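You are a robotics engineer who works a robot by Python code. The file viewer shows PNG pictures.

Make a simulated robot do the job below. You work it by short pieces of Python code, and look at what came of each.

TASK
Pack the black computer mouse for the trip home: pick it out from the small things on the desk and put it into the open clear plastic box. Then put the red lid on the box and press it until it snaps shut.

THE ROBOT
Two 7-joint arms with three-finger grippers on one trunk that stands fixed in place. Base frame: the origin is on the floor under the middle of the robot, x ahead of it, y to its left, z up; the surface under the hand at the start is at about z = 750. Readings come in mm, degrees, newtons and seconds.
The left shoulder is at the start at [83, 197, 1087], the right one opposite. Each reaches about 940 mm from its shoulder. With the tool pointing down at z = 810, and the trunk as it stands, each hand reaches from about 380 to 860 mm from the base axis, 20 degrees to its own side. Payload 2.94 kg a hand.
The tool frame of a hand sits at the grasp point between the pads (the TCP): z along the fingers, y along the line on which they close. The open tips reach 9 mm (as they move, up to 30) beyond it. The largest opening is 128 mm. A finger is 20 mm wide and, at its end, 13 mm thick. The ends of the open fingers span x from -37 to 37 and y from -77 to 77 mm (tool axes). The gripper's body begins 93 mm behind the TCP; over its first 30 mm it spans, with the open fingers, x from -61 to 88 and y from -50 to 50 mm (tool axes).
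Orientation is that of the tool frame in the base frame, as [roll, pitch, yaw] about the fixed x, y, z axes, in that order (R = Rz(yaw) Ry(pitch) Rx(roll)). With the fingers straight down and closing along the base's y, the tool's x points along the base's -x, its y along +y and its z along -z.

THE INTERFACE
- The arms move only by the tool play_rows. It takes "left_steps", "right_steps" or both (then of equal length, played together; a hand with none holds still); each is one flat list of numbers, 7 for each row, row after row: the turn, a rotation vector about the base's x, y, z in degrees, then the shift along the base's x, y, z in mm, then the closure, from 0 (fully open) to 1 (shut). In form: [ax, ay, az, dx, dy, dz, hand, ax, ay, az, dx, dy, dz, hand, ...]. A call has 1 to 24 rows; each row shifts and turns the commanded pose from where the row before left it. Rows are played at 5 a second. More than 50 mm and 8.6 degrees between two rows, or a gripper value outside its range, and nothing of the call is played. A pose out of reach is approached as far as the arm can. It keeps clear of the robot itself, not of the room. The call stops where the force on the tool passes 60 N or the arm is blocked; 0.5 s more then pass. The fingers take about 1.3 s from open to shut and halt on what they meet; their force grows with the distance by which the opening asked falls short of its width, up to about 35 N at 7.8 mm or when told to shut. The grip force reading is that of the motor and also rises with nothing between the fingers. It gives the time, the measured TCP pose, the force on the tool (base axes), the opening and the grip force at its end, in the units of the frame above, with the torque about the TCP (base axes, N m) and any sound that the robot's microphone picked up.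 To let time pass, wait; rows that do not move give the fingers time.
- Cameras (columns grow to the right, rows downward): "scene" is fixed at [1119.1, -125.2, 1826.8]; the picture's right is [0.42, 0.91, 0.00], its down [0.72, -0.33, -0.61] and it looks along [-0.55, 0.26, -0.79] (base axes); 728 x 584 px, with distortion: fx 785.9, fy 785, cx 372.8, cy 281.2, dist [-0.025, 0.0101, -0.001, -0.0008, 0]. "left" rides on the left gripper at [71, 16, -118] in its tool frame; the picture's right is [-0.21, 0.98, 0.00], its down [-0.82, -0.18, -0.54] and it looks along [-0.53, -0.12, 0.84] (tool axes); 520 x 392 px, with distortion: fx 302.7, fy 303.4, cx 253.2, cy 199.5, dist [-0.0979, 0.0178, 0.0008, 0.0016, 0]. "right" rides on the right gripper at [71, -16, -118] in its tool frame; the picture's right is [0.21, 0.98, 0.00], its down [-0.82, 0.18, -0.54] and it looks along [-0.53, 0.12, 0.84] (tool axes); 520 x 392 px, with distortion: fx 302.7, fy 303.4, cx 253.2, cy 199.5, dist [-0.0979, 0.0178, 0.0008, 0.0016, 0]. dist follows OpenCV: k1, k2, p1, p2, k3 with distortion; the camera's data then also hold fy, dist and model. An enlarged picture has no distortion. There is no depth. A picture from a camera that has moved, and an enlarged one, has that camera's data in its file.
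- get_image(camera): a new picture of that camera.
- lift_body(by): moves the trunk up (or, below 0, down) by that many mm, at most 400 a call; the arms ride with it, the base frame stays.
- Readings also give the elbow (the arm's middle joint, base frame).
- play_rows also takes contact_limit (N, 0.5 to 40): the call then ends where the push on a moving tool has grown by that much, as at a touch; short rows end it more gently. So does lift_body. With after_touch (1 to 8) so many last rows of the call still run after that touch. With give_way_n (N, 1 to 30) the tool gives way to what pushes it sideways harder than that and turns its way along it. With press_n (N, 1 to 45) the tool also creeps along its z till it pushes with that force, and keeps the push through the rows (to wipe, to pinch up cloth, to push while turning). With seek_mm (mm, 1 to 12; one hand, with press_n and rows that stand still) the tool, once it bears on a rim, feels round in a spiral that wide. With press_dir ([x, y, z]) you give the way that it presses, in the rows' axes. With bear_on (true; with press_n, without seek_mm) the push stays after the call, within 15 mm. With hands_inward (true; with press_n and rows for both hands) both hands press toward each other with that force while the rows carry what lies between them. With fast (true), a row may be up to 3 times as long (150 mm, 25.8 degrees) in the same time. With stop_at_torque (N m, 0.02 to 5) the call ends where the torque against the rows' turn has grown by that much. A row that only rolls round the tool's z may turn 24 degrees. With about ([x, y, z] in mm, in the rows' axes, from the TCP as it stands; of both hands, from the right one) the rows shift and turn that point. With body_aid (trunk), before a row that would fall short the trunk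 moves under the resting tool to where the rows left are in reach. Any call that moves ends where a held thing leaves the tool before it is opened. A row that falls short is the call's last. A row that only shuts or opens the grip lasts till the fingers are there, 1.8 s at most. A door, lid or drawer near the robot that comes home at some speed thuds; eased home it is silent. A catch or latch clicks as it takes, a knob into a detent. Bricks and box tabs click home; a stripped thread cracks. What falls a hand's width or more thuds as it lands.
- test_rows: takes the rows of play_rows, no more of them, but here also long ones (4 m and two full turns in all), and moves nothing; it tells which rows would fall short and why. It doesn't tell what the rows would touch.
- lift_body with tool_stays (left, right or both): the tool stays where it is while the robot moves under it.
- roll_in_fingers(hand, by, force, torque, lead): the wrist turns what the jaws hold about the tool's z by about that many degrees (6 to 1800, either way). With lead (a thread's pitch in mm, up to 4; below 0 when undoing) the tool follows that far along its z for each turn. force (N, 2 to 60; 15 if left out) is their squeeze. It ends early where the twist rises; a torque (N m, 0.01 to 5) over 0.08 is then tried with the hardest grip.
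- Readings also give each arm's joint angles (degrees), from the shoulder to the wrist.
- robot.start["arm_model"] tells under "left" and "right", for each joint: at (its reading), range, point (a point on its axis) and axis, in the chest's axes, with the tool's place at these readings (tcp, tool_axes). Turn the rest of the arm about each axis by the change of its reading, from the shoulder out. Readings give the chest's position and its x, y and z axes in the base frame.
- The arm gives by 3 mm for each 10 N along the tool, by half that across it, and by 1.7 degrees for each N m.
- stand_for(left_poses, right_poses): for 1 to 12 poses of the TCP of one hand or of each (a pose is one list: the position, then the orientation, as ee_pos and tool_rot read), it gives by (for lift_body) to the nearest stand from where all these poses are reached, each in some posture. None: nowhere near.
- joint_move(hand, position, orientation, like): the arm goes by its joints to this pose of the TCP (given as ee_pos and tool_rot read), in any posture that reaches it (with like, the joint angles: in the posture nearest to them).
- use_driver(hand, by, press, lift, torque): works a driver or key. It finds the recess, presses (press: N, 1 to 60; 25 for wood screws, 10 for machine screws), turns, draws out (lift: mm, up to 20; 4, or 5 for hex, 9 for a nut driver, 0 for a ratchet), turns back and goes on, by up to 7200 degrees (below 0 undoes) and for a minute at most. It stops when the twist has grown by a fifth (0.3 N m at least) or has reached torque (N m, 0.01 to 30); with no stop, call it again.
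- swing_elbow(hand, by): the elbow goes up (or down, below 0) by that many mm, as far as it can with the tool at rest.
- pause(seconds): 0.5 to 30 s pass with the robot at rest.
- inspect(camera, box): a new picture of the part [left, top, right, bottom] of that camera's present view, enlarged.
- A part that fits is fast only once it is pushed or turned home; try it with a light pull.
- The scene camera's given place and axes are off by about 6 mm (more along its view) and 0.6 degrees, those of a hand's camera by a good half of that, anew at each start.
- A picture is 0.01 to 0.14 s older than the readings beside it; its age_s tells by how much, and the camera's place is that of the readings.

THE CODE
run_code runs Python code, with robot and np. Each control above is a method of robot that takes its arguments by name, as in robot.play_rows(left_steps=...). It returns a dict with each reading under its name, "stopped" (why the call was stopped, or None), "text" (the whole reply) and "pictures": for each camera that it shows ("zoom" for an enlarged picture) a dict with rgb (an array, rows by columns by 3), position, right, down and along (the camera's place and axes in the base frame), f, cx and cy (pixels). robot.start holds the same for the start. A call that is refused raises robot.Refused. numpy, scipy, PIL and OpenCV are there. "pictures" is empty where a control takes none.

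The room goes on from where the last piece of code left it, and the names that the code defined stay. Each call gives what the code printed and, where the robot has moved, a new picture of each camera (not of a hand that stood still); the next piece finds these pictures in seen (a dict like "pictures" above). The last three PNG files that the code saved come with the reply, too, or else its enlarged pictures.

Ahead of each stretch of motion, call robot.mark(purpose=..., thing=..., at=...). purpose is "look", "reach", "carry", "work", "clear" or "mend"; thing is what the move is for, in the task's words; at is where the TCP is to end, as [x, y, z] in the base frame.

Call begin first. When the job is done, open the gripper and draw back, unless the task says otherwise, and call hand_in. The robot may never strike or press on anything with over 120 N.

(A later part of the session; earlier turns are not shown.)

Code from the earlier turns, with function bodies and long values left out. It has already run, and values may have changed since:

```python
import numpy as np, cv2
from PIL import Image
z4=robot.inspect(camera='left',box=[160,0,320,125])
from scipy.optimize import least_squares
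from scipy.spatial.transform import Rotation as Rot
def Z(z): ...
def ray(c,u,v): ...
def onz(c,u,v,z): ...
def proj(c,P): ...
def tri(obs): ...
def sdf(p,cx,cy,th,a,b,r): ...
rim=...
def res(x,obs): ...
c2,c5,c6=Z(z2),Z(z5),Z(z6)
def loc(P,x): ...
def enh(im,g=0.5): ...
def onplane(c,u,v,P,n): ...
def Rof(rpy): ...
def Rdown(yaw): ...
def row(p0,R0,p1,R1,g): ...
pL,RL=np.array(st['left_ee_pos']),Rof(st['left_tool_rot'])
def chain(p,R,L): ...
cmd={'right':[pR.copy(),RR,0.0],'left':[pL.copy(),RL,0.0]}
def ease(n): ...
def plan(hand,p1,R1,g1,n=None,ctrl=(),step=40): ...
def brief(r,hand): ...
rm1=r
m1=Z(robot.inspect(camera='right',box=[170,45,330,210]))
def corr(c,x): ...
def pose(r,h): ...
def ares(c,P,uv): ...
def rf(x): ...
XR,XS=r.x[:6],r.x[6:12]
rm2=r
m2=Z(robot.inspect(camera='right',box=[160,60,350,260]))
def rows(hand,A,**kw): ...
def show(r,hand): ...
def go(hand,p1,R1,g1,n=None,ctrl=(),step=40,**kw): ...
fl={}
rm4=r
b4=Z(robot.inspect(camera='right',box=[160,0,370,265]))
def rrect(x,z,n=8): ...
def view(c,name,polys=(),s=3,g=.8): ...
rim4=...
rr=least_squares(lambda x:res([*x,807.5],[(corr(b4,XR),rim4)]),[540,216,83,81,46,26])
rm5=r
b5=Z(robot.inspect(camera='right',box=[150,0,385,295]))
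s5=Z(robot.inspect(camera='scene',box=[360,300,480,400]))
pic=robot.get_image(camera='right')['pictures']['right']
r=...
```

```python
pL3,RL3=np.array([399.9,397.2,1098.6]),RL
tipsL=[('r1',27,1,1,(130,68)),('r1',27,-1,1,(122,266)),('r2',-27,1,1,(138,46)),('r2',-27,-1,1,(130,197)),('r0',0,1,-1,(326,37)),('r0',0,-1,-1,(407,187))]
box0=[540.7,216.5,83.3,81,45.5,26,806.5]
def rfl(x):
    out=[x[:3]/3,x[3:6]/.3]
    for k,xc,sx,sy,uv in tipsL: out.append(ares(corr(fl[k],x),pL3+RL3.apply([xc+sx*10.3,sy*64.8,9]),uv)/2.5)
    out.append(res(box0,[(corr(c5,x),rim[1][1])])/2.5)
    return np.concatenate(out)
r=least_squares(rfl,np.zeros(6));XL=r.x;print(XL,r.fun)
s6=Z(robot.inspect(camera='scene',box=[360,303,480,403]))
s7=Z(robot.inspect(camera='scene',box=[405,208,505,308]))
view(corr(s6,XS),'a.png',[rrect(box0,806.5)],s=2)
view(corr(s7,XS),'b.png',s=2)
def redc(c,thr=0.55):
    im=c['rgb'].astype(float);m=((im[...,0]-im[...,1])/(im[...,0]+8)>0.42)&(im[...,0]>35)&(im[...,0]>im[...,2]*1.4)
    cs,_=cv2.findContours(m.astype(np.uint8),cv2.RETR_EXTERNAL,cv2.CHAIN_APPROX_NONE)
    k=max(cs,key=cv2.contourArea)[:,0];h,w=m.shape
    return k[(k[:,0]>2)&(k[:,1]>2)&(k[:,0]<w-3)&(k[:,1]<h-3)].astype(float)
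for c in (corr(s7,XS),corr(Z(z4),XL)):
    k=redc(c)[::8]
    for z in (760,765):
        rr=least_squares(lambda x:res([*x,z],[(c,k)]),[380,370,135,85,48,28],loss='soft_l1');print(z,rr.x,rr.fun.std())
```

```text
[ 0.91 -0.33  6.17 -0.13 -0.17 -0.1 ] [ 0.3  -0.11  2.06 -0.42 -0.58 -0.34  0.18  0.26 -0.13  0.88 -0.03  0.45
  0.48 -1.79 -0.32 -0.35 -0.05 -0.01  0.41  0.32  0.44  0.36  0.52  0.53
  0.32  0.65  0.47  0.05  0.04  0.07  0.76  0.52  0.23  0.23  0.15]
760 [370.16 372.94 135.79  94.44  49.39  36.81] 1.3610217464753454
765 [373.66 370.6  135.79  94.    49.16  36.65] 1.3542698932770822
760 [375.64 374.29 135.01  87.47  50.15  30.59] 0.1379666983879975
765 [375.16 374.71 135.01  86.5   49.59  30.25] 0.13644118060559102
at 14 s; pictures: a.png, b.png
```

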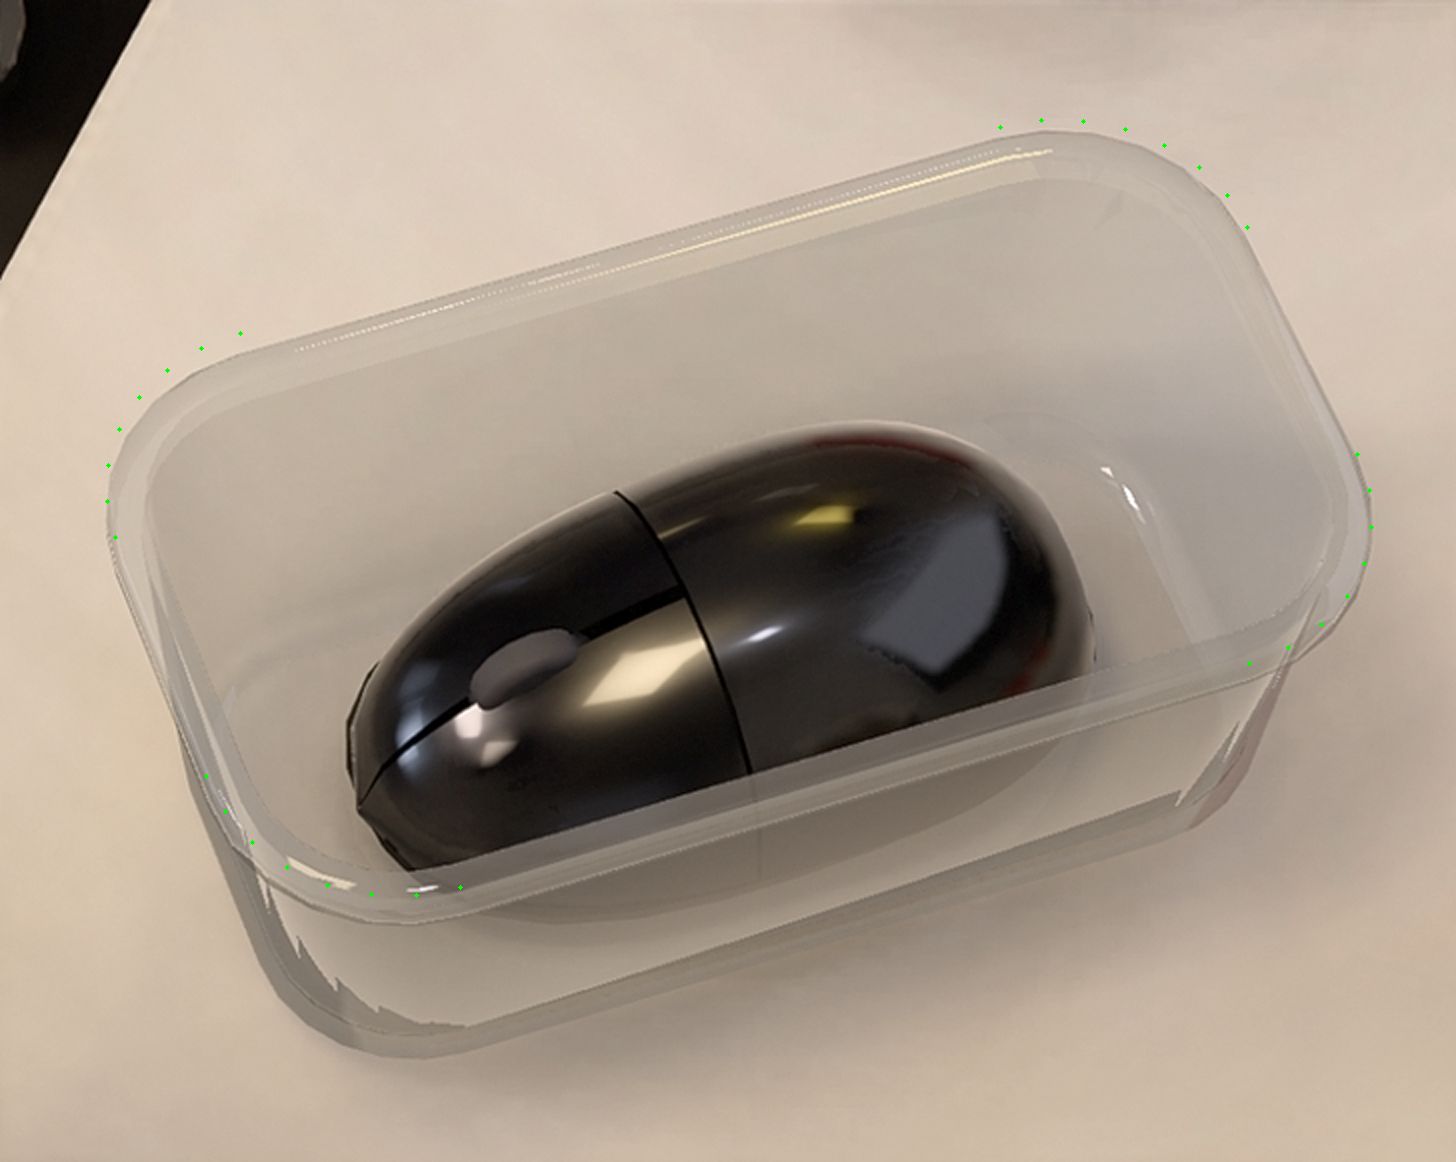

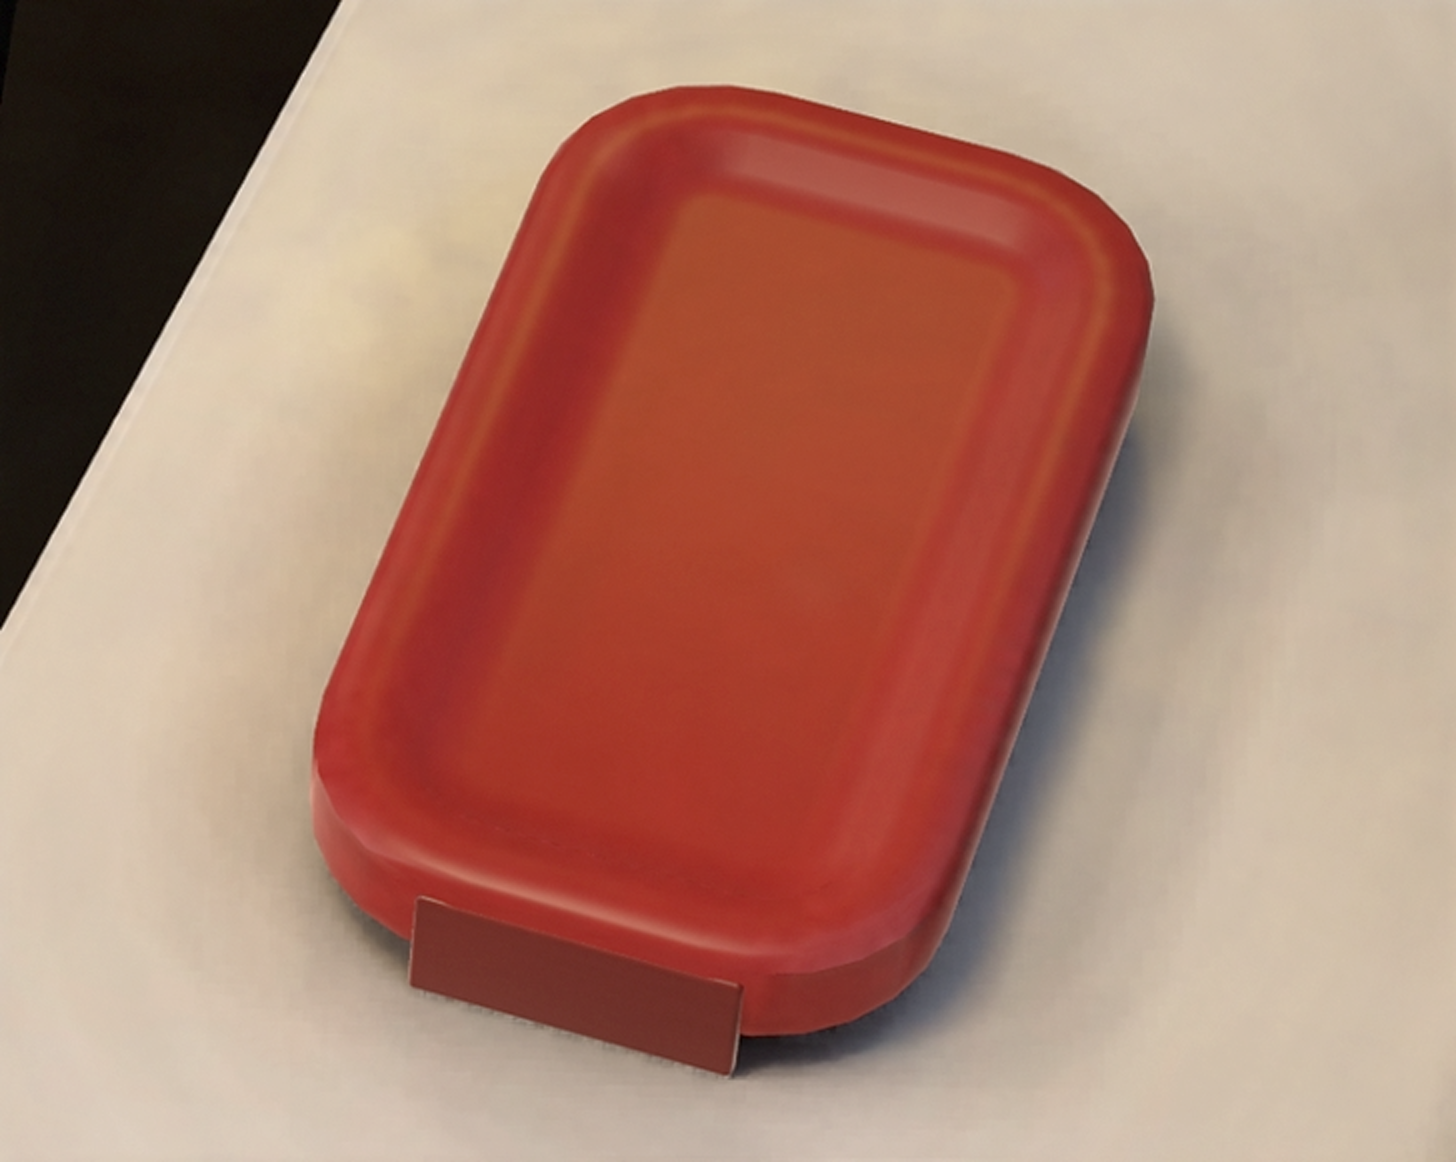

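```python
rim6=np.array([(107,505),(114,460),(140,412),(185,377),(240,354),(400,308),(600,250),(800,193),(990,139),(1045,131),(1100,134),(1160,152),(1210,187),(1248,237),(1300,343),(1352,452),(1371,520),(1366,570),(1348,608),(1315,643),(1280,662),(1100,716),(900,780),(700,843),(470,915),(420,924),(370,921),(310,902),(262,872),(228,838),(160,685),(116,575)])/2
rr=least_squares(lambda x:res([*x,807.7],[(corr(s6,XS),rim6)]),[540,216,83,81,46,26]);print(rr.x,rr.fun.std())
robot.mark(purpose='reach',thing='red lid',at=[375,374,778])
r=go('left',[375,374,860],Rdown(-45),0.04,ctrl=[[376,375,980]],step=42)
rl1=r
```

```text
[543.86 215.04  84.49  81.33  45.73  26.55] 0.2664886056897717
stopped: None
time: 15.8
left_ee_pos: [372.8, 371.7, 857.6]
left_tool_rot: [-179.8, 0.0, 135.2]
left_ft_force: [-0.8, 0.3, -0.4]
left_moment: [-0.04, 0.02, -0.02]
left_gripper_width: 124.0
left_finger_force: 0.2
left_joint angles: [-45.8, 94.8, 74.2, 132.5, 95.7, -78.3, -5.9]
left_elbow: [103.4, 551.7, 1162.7]
left joints allow a turn about the tool's z of: [160.0, -180.0]
at 16 s; pictures: scene, left
```

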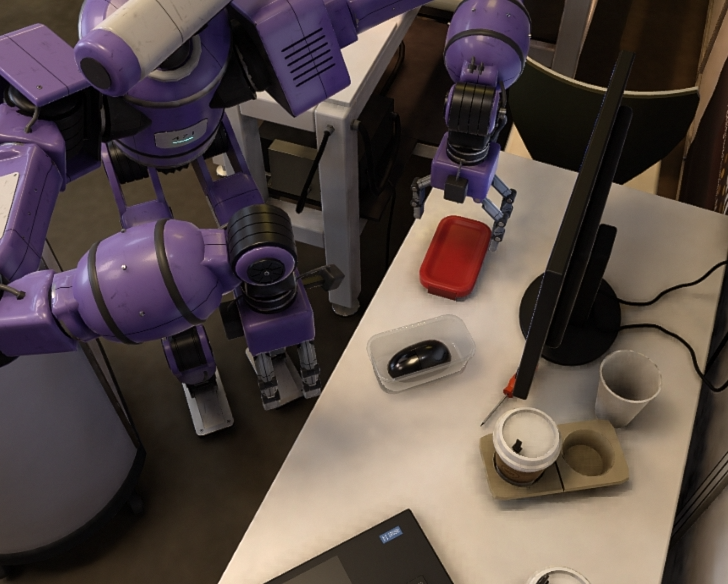

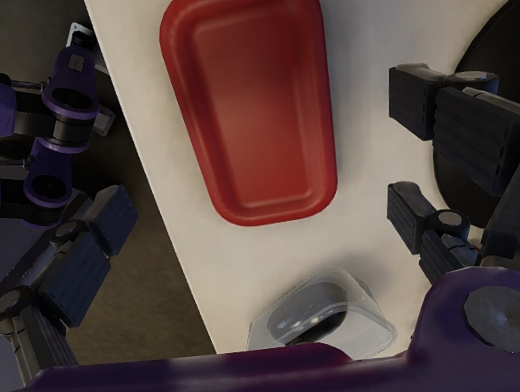

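```python
L1=seen['left']
l1=Z(robot.inspect(camera='left',box=[150,0,350,235]))
c=corr(l1,XL);k=redc(c)[::5]
for z in (768,772,776):
    rr=least_squares(lambda x:res([*x,z],[(c,k)]),[380,370,135,85,48,28],loss='soft_l1');print(z,rr.x,rr.fun.std())
view(c,'a.png',[rrect(rr.x,776)],s=2)
cs7=corr(s7,XS)
A=onz(cs7,410/2,985/2,750);B=onz(cs7,733/2,1076/2,750);print(A,B,(A+B)/2,np.linalg.norm(A-B),np.degrees(np.arctan2(*(B-A)[1::-1])))
nn=np.array([-1,1,0])/2**.5
print('tab top',onplane(cs7,418/2,900/2,A,nn),onplane(cs7,741/2,988/2,B,nn),'skirt bottom',onplane(cs7,743/2,1034/2,B+2*nn,nn),'shoulder',onplane(cs7,750/2,972/2,B+2*nn,nn))
```

```text
768 [375.06 375.12 134.87  86.83  49.78  30.39] 0.1569766533425099
772 [374.3  376.22 134.87  85.12  48.8   29.79] 0.15387451813934366
776 [373.55 377.32 134.87  83.4   47.82  29.19] 0.1507723941652068
[416.97 294.92 750.  ] [451.77 330.35 750.  ] [434.37 312.64 750.  ] 49.662149818602366 45.51140498118617
tab top [417.04 295.   770.69] [451.37 329.96 771.22] skirt bottom [450.54 331.95 757.92] shoulder [450.4  331.81 772.87]
at 16 s; pictures: a.png
```

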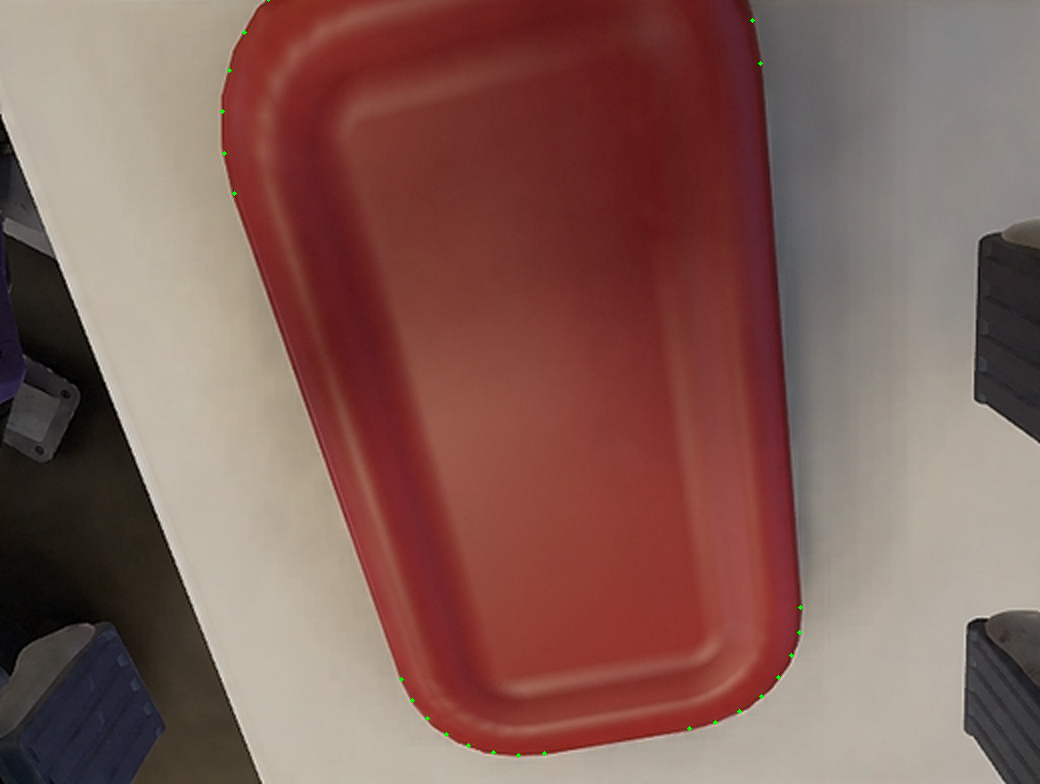

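```python
r=go('left',[375.4,377,779],Rdown(-45),0.08,n=5)
rl2=r
l2=Z(robot.inspect(camera='left',box=[100,0,410,330]))
c=corr(l2,XL);k=redc(c)[::5]
for z in (770,773):
    rr=least_squares(lambda x:res([*x,z],[(c,k)]),[375,375,135,85,49,29],loss='cauchy',f_scale=.5);print(z,rr.x,np.median(abs(rr.fun)))
view(c,'a.png',[rrect(rr.x,773)],s=2)
```

```text
stopped: None
time: 17.1
left_ee_pos: [377.2, 375.4, 777.2]
left_tool_rot: [180.0, 0.0, 134.9]
left_ft_force: [1.0, -0.1, 0.3]
left_moment: [-0.01, 0.0, -0.02]
left_gripper_width: 118.3
left_finger_force: 0.1
left_joint angles: [-49.2, 100.3, 61.6, 130.2, 86.0, -64.6, -3.6]
left_elbow: [129.5, 552.0, 1160.9]
left joints allow a turn about the tool's z of: [160.0, -170.0]
770 [374.19 373.31 134.91  87.16  49.57  31.18] 0.1368098978976775
773 [373.33 374.79 134.91  85.    48.34  30.41] 0.13368836469141598
at 17 s; pictures: scene, left, a.png
```

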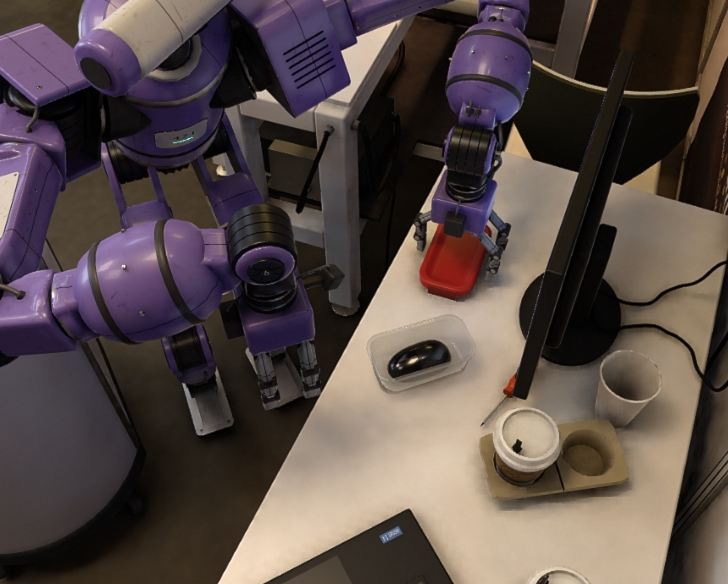

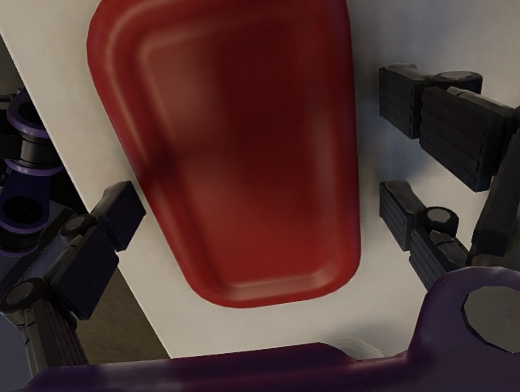

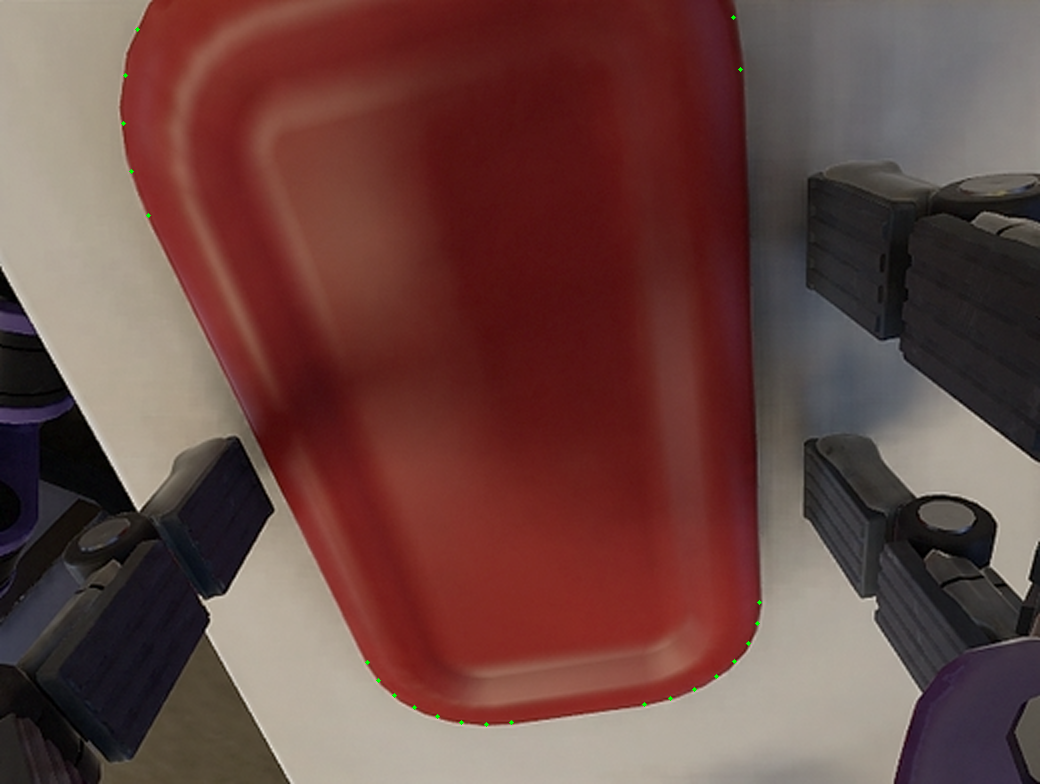

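```python
r=rows('left',[[0,0,0,-3,-1.3,-0.5,.15],[0,0,0,0,0,0,.23],[0,0,0,0,0,0,.32],[0,0,0,0,0,0,.32]])
rl3=r
def toolcam(c,r,h='left'):
    # camera in a hand-fixed frame: x = tool x, y = -tool y, z = -tool z
    p,R=pose(r,h);M=np.diag([1,-1,-1])@R.as_matrix().T
    d=dict(c);d['position']=M@(c['position']-p)
    for k in ('right','down','along'): d[k]=M@c[k]
    return d
l3=Z(robot.inspect(camera='left',box=[100,0,410,330]))
c=toolcam(corr(l3,XL),r);k=redc(c)[::5];print(c['position'])
for z in (-4,-6):
    rr=least_squares(lambda x:res([*x,z],[(c,k)]),[0,0,0,85,49,29],loss='cauchy',f_scale=.5);print(z,rr.x,np.median(abs(rr.fun)))
view(c,'a.png',[rrect(rr.x,z)],s=2)
s8=Z(robot.inspect(camera='scene',box=[405,208,515,308]))
view(s8,'b.png',s=2)
```

```text
stopped: None
time: 19.0
left_ee_pos: [374.1, 374.4, 779.1]
left_tool_rot: [179.9, 0.0, 134.9]
left_ft_force: [-0.7, -0.2, 1.2]
left_mean force: [0.09, 0.01, 0.49]
left_moment: [0.01, -0.03, 0.0]
left_gripper_width: 97.7
left_finger_force: 33.2
left_joint angles: [-49.2, 99.7, 61.6, 130.8, 85.7, -64.7, -3.5]
left_elbow: [127.2, 551.6, 1163.4]
left joints allow a turn about the tool's z of: [160.0, -170.0]
[ 68.76 -17.22 112.1 ]
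-4 [ 3.13 -2.34 -0.11 83.5  47.51 29.7 ] 0.1543376117763131
-6 [ 2.   -2.09 -0.11 84.94 48.33 30.22] 0.15575073550591512
at 19 s; pictures: scene, left, a.png, b.png
```

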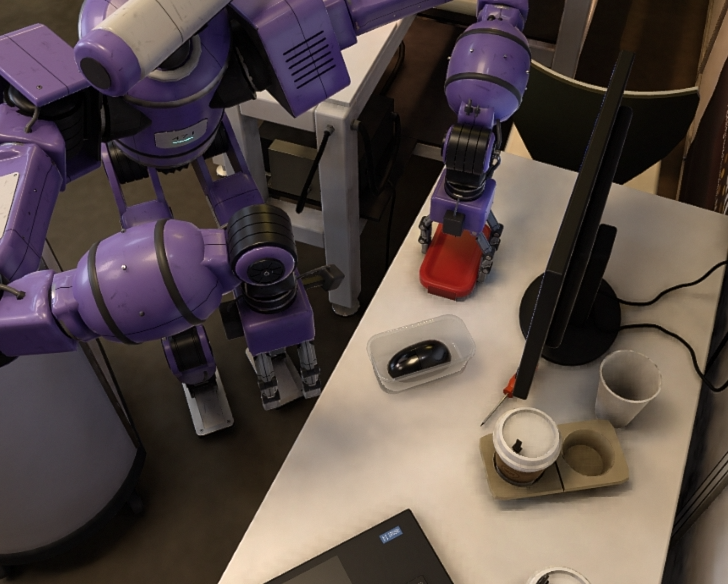

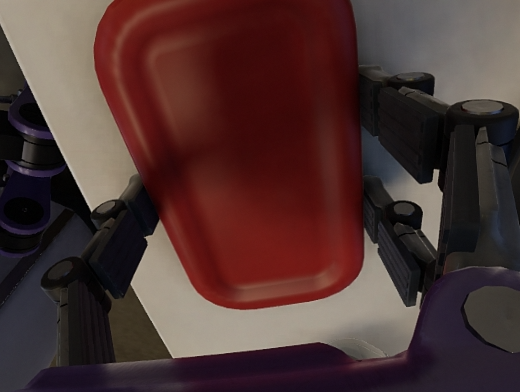

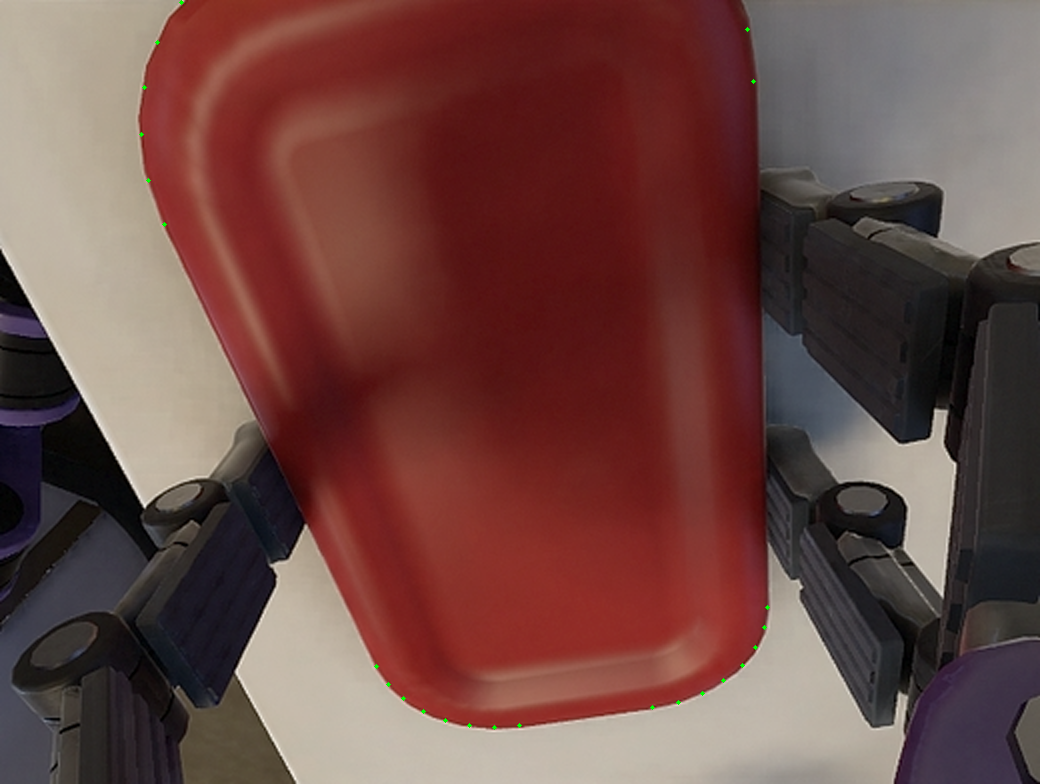

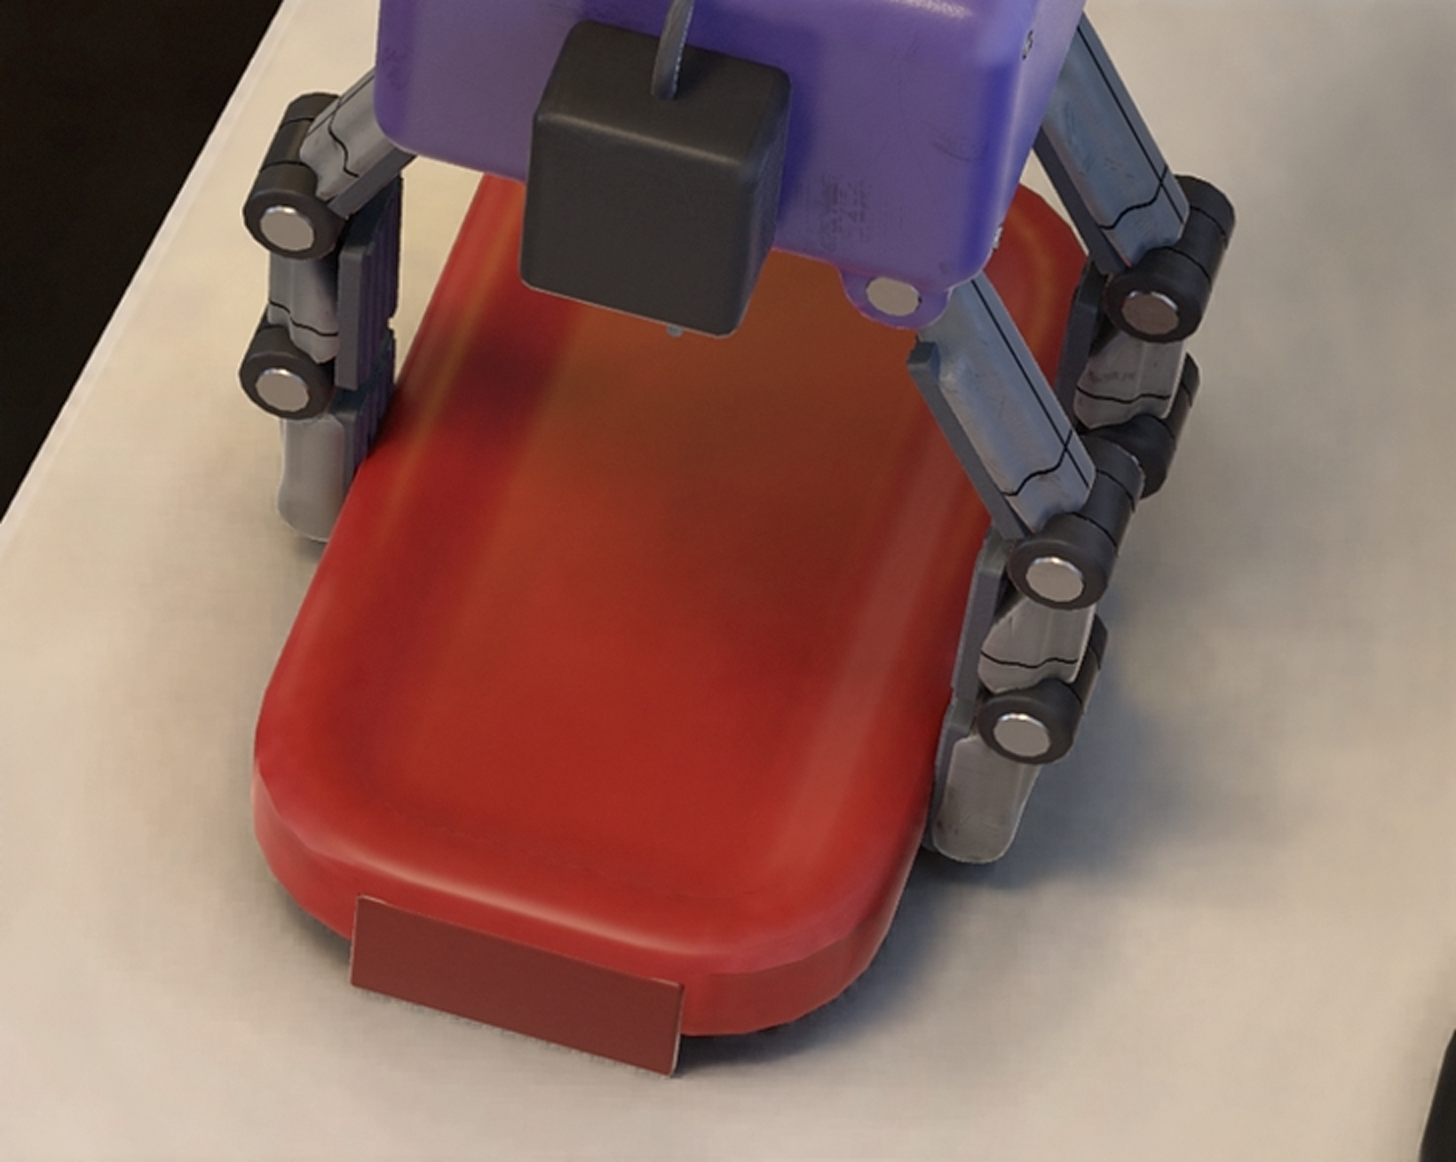

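```python
for nm,c,r_,h,m in (('m1',m1,rm1,'right',-16),('m2',m2,rm2,'right',-16),('b4',b4,rm4,'right',-16),('b5',b5,rm5,'right',-16),('l1',l1,rl1,'left',16),('l2',l2,rl2,'left',16),('l3',l3,rl3,'left',16)):
    p,R=pose(r_,h);print(nm,p,c['position']-R.apply([71,m,-118]))
print(cmd['left'][0])
p=cmd['left'][0]
A=plan('left',[544,215,850],Rdown(-96),0.32,n=14,ctrl=[p+[0,0,110],p+[10,-10,125],[535,224,895]])
t=robot.test_rows(left_steps=[float(x) for x in A.ravel()])['text'];print(t)
if 'every row' in t:
    robot.mark(purpose='carry',thing='red lid',at=[544,215,815])
    r=rows('left',A);rl4=r
    s9=Z(robot.inspect(camera='scene',box=[355,285,490,400]))
    view(s9,'b.png',s=2)
```

```text
m1 [660.5  96.3 843.9] [658.56  97.04 845.72]
m2 [654.8  96.9 794.4] [655.23  97.26 795.57]
b4 [539.9 219.6 863.8] [540.   220.71 863.62]
b5 [543.4 224.4 838.2] [542.55 223.63 837.  ]
l1 [372.8 371.7 857.6] [373.32 371.03 857.86]
l2 [377.2 375.4 777.2] [375.98 373.21 778.2 ]
l3 [374.1 374.4 779.1] [374.13 375.76 778.57]
[372.4 375.7 778.5]
every row is in reach
stopped: None
time: 22.2
left_ee_pos: [544.2, 213.9, 849.3]
left_tool_rot: [-179.9, 0.0, 84.0]
left_ft_force: [-0.3, -0.2, 1.2]
left_moment: [0.03, -0.01, 0.03]
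left_gripper_width: 97.7
left_finger_force: 33.2
left_joint angles: [-43.5, 135.0, 73.0, 107.9, 102.7, -71.3, -43.6]
left_elbow: [325.0, 448.7, 1187.7]
left joints allow a turn about the tool's z of: [130.0, -210.0]
at 22 s; pictures: scene, left, b.png
```

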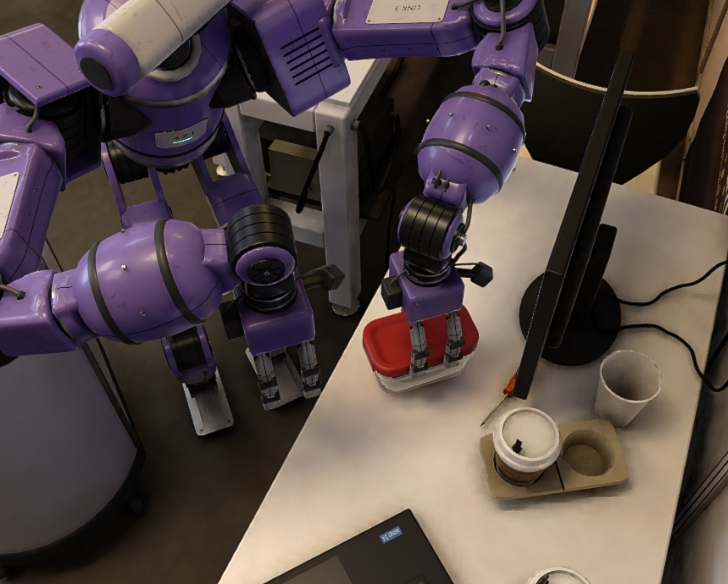

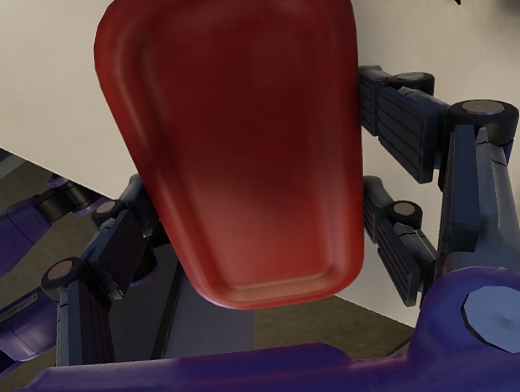

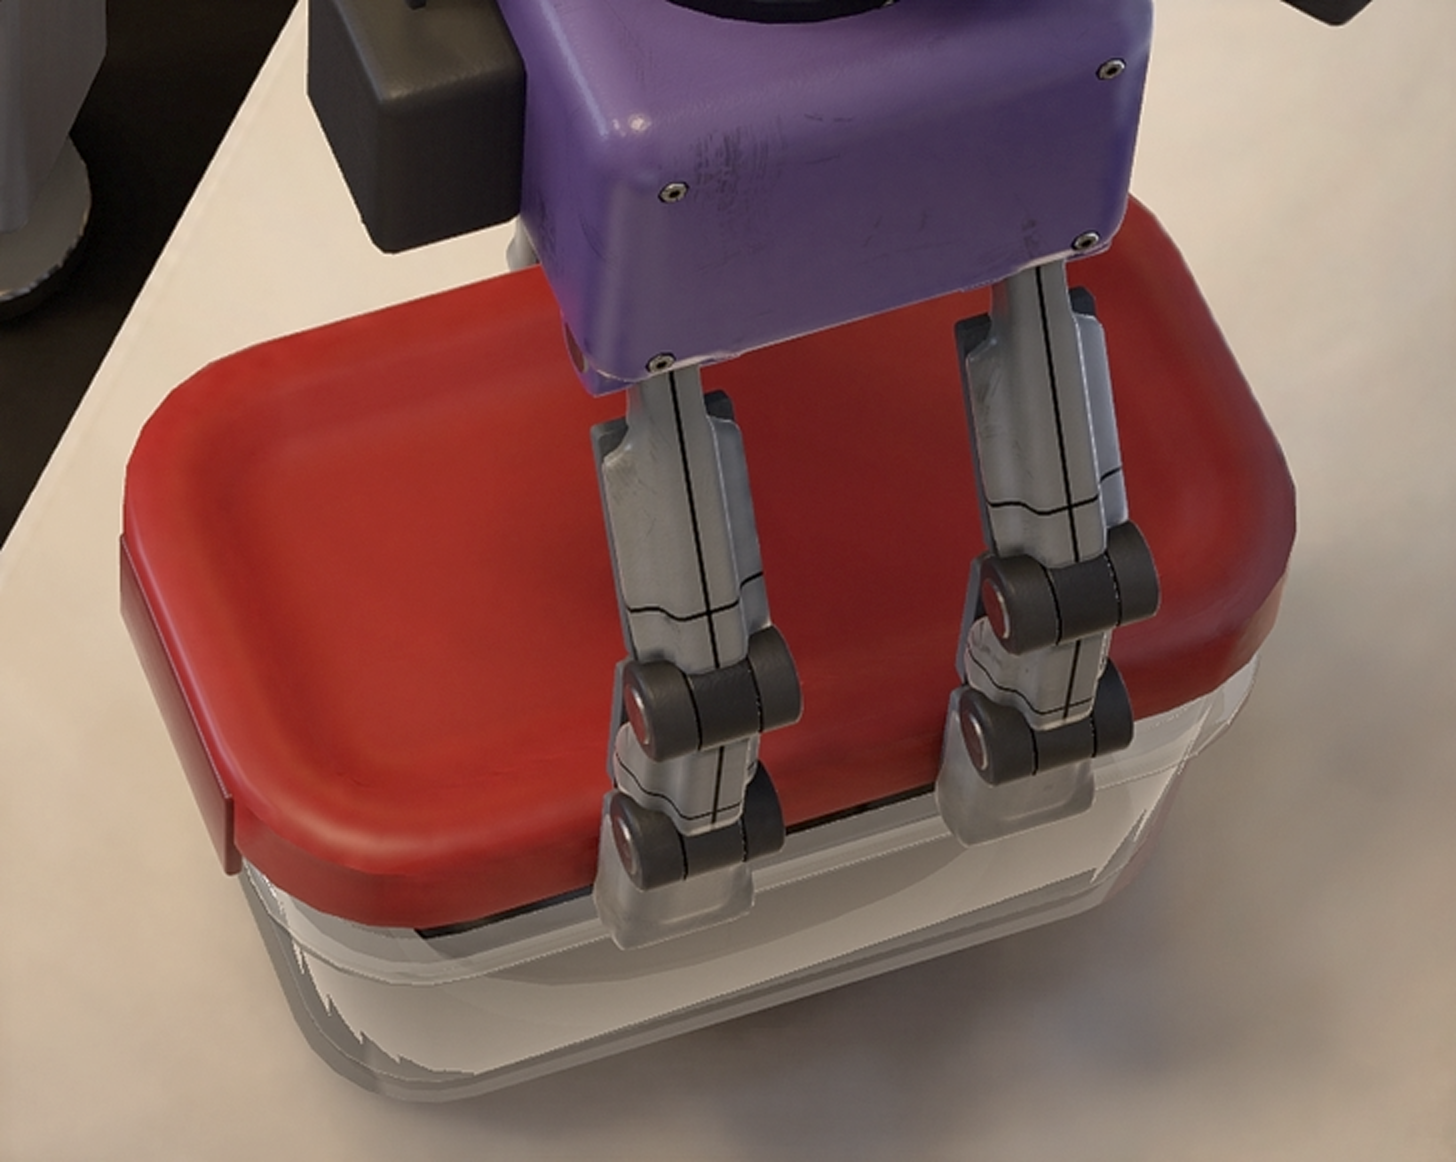

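```python
def lidpts(x,y,th,z0,sh):
    a,b,r,d,h=sh
    P=[rrect([x,y,th,a,b,r],z0+8,12),rrect([x,y,th,a,b,r],z0+23,12),rrect([x,y,th,a-d,b-d,r-d],z0+h,12)]
    T=np.array([[sx*(a+1.8),sy*24.8,z] for sx in(1,-1) for sy in (1,-1) for z in (0,21)])
    P.append(Rot.from_euler('z',th,degrees=True).apply(T)+[x,y,z0])
    return np.vstack(P)
from scipy.spatial import ConvexHull
def hres(c,P,k):
    E=ConvexHull(proj(c,P)).equations
    return (k@E[:,:2].T+E[:,2]).max(1)
cs9=corr(s9,XS);k7=redc(cs7)[::4];k9=redc(cs9)[::3]
def onhull(k):
    E=ConvexHull(k).equations;return k[(k@E[:,:2].T+E[:,2]).max(1)>-1.5]
k7=onhull(k7);k9=onhull(k9)
cam=seen['left'];print('cam tcp',cam['position']-Rof(rl4['left_tool_rot']).apply([71,16,-118]))
def f(x): return np.concatenate([hres(cs7,lidpts(*x[:3],750,x[6:]),k7),hres(cs9,lidpts(*x[3:6],820.7,x[6:]),k9),[x[9]-4]])
rr=least_squares(f,[374,374,135,544,215,84,85,49,30,4,27],loss='soft_l1');print(rr.x,rr.fun.std());SH=rr.x[6:];lidnow=rr.x[3:6]
for z in (803,805,807):
    b=least_squares(lambda x:res([*x,z],[(corr(s6,XS),rim6)]),[540,216,83,81,46,26]).x;print(z,b,b[:3]-lidnow)
# depth of the box from the views into it
fl4=np.array([(600,215),(625,160),(660,133),(705,124),(800,146),(920,180),(960,205),(983,250),(982,310),(950,440),(578,410)])/3
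fl2=np.array([(297,705),(320,668),(380,645),(600,583),(800,525),(930,490),(980,489),(1020,505),(1060,560),(1095,630),(325,770)])/2
ob=[(corr(b4,XR),fl4,[540.73,217.15,83.25],807.5),(corr(c2,XS),fl2,[539.75,215.13,83.98],807.7)]
g=least_squares(lambda x:np.concatenate([res([*b,*x[:3],z-x[3]],[(c,k)]) for c,k,b,z in ob]),[66,31,12,50]);print('floor',g.x,g.fun.std())
cL=corr(L1,XL);im=cv2.resize(enh(cL['rgb'],.8)[250:370,235:415],None,fx=7,fy=7,interpolation=cv2.INTER_CUBIC)
for z,col in ((803,(0,255,0)),(807,(255,0,255))):
    b=least_squares(lambda x:res([*x,z],[(corr(s6,XS),rim6)]),[540,216,83,81,46,26]).x
    for u,v in (proj(cL,rrect(b,z))-[235,250]+.5)*7: cv2.circle(im,(int(u),int(v)),2,col,-1)
Image.fromarray(im).save('a.png')
view(cs9,'b.png',[lidpts(*lidnow,820.7,SH)],s=2)
```

```text
cam tcp [545.16 213.68 848.33]
[372.82 371.9  135.4  542.65 213.61  85.23  83.53  48.08  27.55   4.
  27.  ] 8.622597518
803 [541.21 216.61  84.49  81.71  45.94  26.67] [-1.44  3.   -0.74]
805 [542.34 215.94  84.49  81.55  45.85  26.62] [-0.31  2.33 -0.74]
807 [543.46 215.27  84.49  81.39  45.77  26.56] [ 0.81  1.66 -0.74]
floor [67.2  31.2  14.79 56.56] 1.0959376846898155
at 22 s; pictures: a.png, b.png
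```

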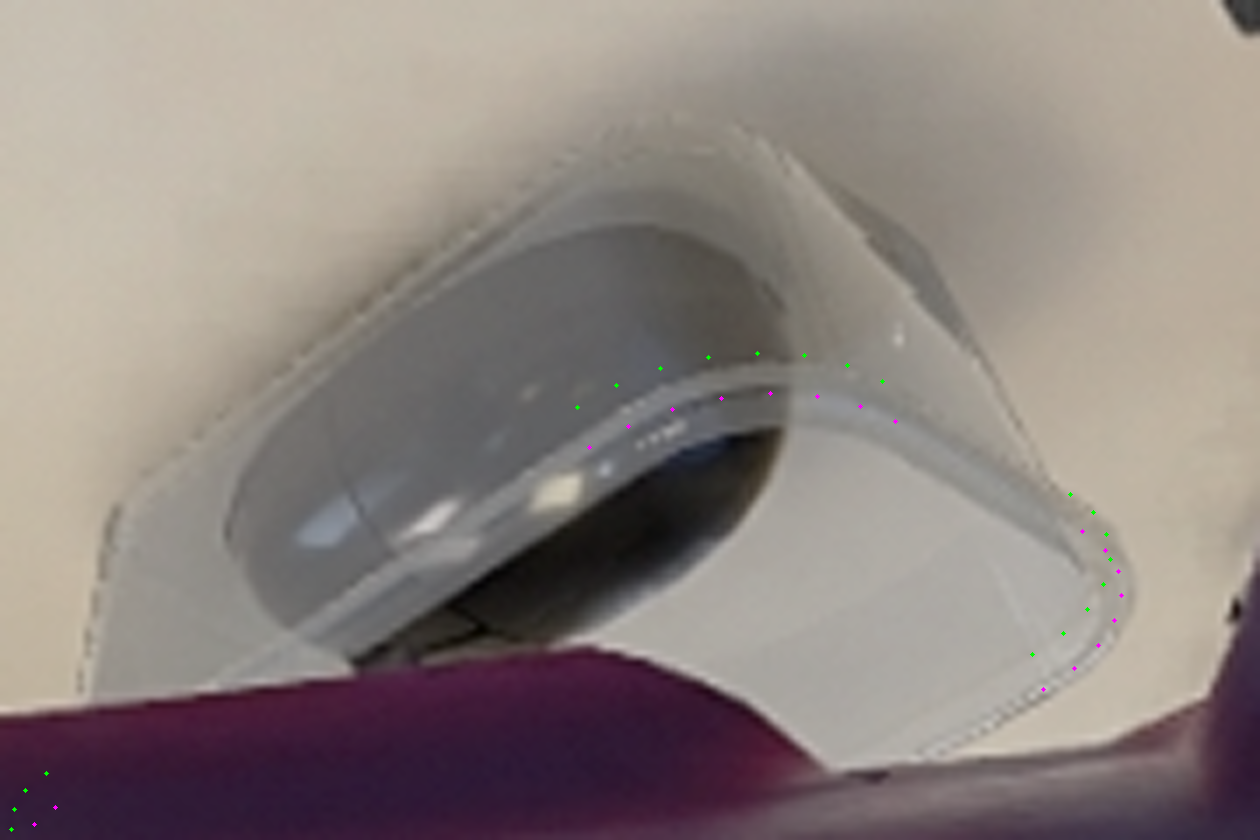

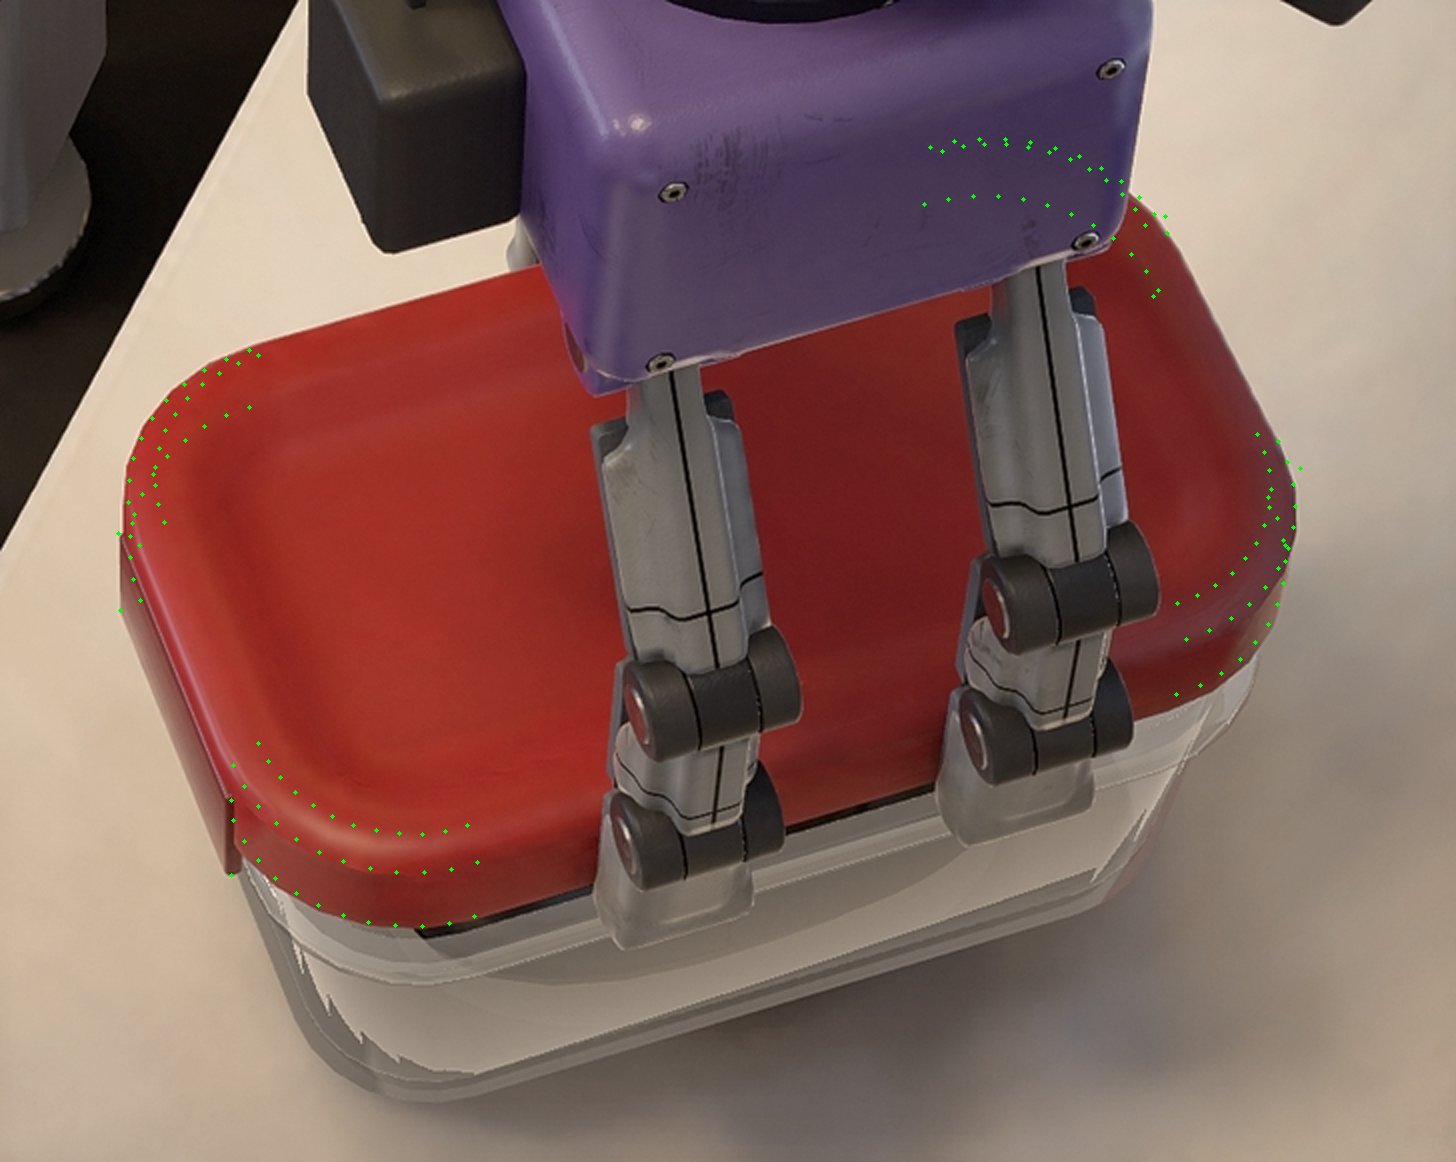

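```python
def lidpts(x,y,th,z0,sh):
    a,b,r,d,h,e=sh
    P=[rrect([x,y,th,a,b,r],z0+8,12),rrect([x,y,th,a,b,r],z0+22.5,12),rrect([x,y,th,a-d,b-d,r-d],z0+h,12)]
    T=np.array([[sx*(a+e),sy*24.8,z] for sx in(1,-1) for sy in (1,-1) for z in (0,20.5)])
    P.append(Rot.from_euler('z',th,degrees=True).apply(T)+[x,y,z0])
    return np.vstack(P)
k9=k9[~((k9[:,0]>265)&(k9[:,0]<567)&(k9[:,1]<200))]
def f(x): return np.concatenate([hres(cs7,lidpts(*x[:3],750,x[6:]),k7),hres(cs9,lidpts(*x[3:6],820.5,x[6:]),k9),[x[9]-4]])
rr=least_squares(f,[373,372,135.4,542.6,213.6,85,84,48.2,29,4,27,1],loss='cauchy',f_scale=.7);print(rr.x,np.median(abs(rr.fun)),(abs(rr.fun)>2).sum(),len(k7),len(k9));SH=rr.x[6:];lidnow=rr.x[3:6]
b=least_squares(lambda x:res([*x,807.7],[(corr(s6,XS),rim6)]),[540,216,83,81,46,26]).x;print(b,b[:3]-lidnow);BOX=b
view(cs9,'b.png',[lidpts(*lidnow,820.5,SH)],s=2)
```

```text
[373.03 371.6  135.33 542.45 213.75  84.75  84.51  48.12  28.64   3.93
  26.9    0.49] 0.4098713270843177 57 311 151
[543.86 215.04  84.49  81.33  45.73  26.55] [ 1.4   1.29 -0.26]
at 22 s; pictures: b.png
```

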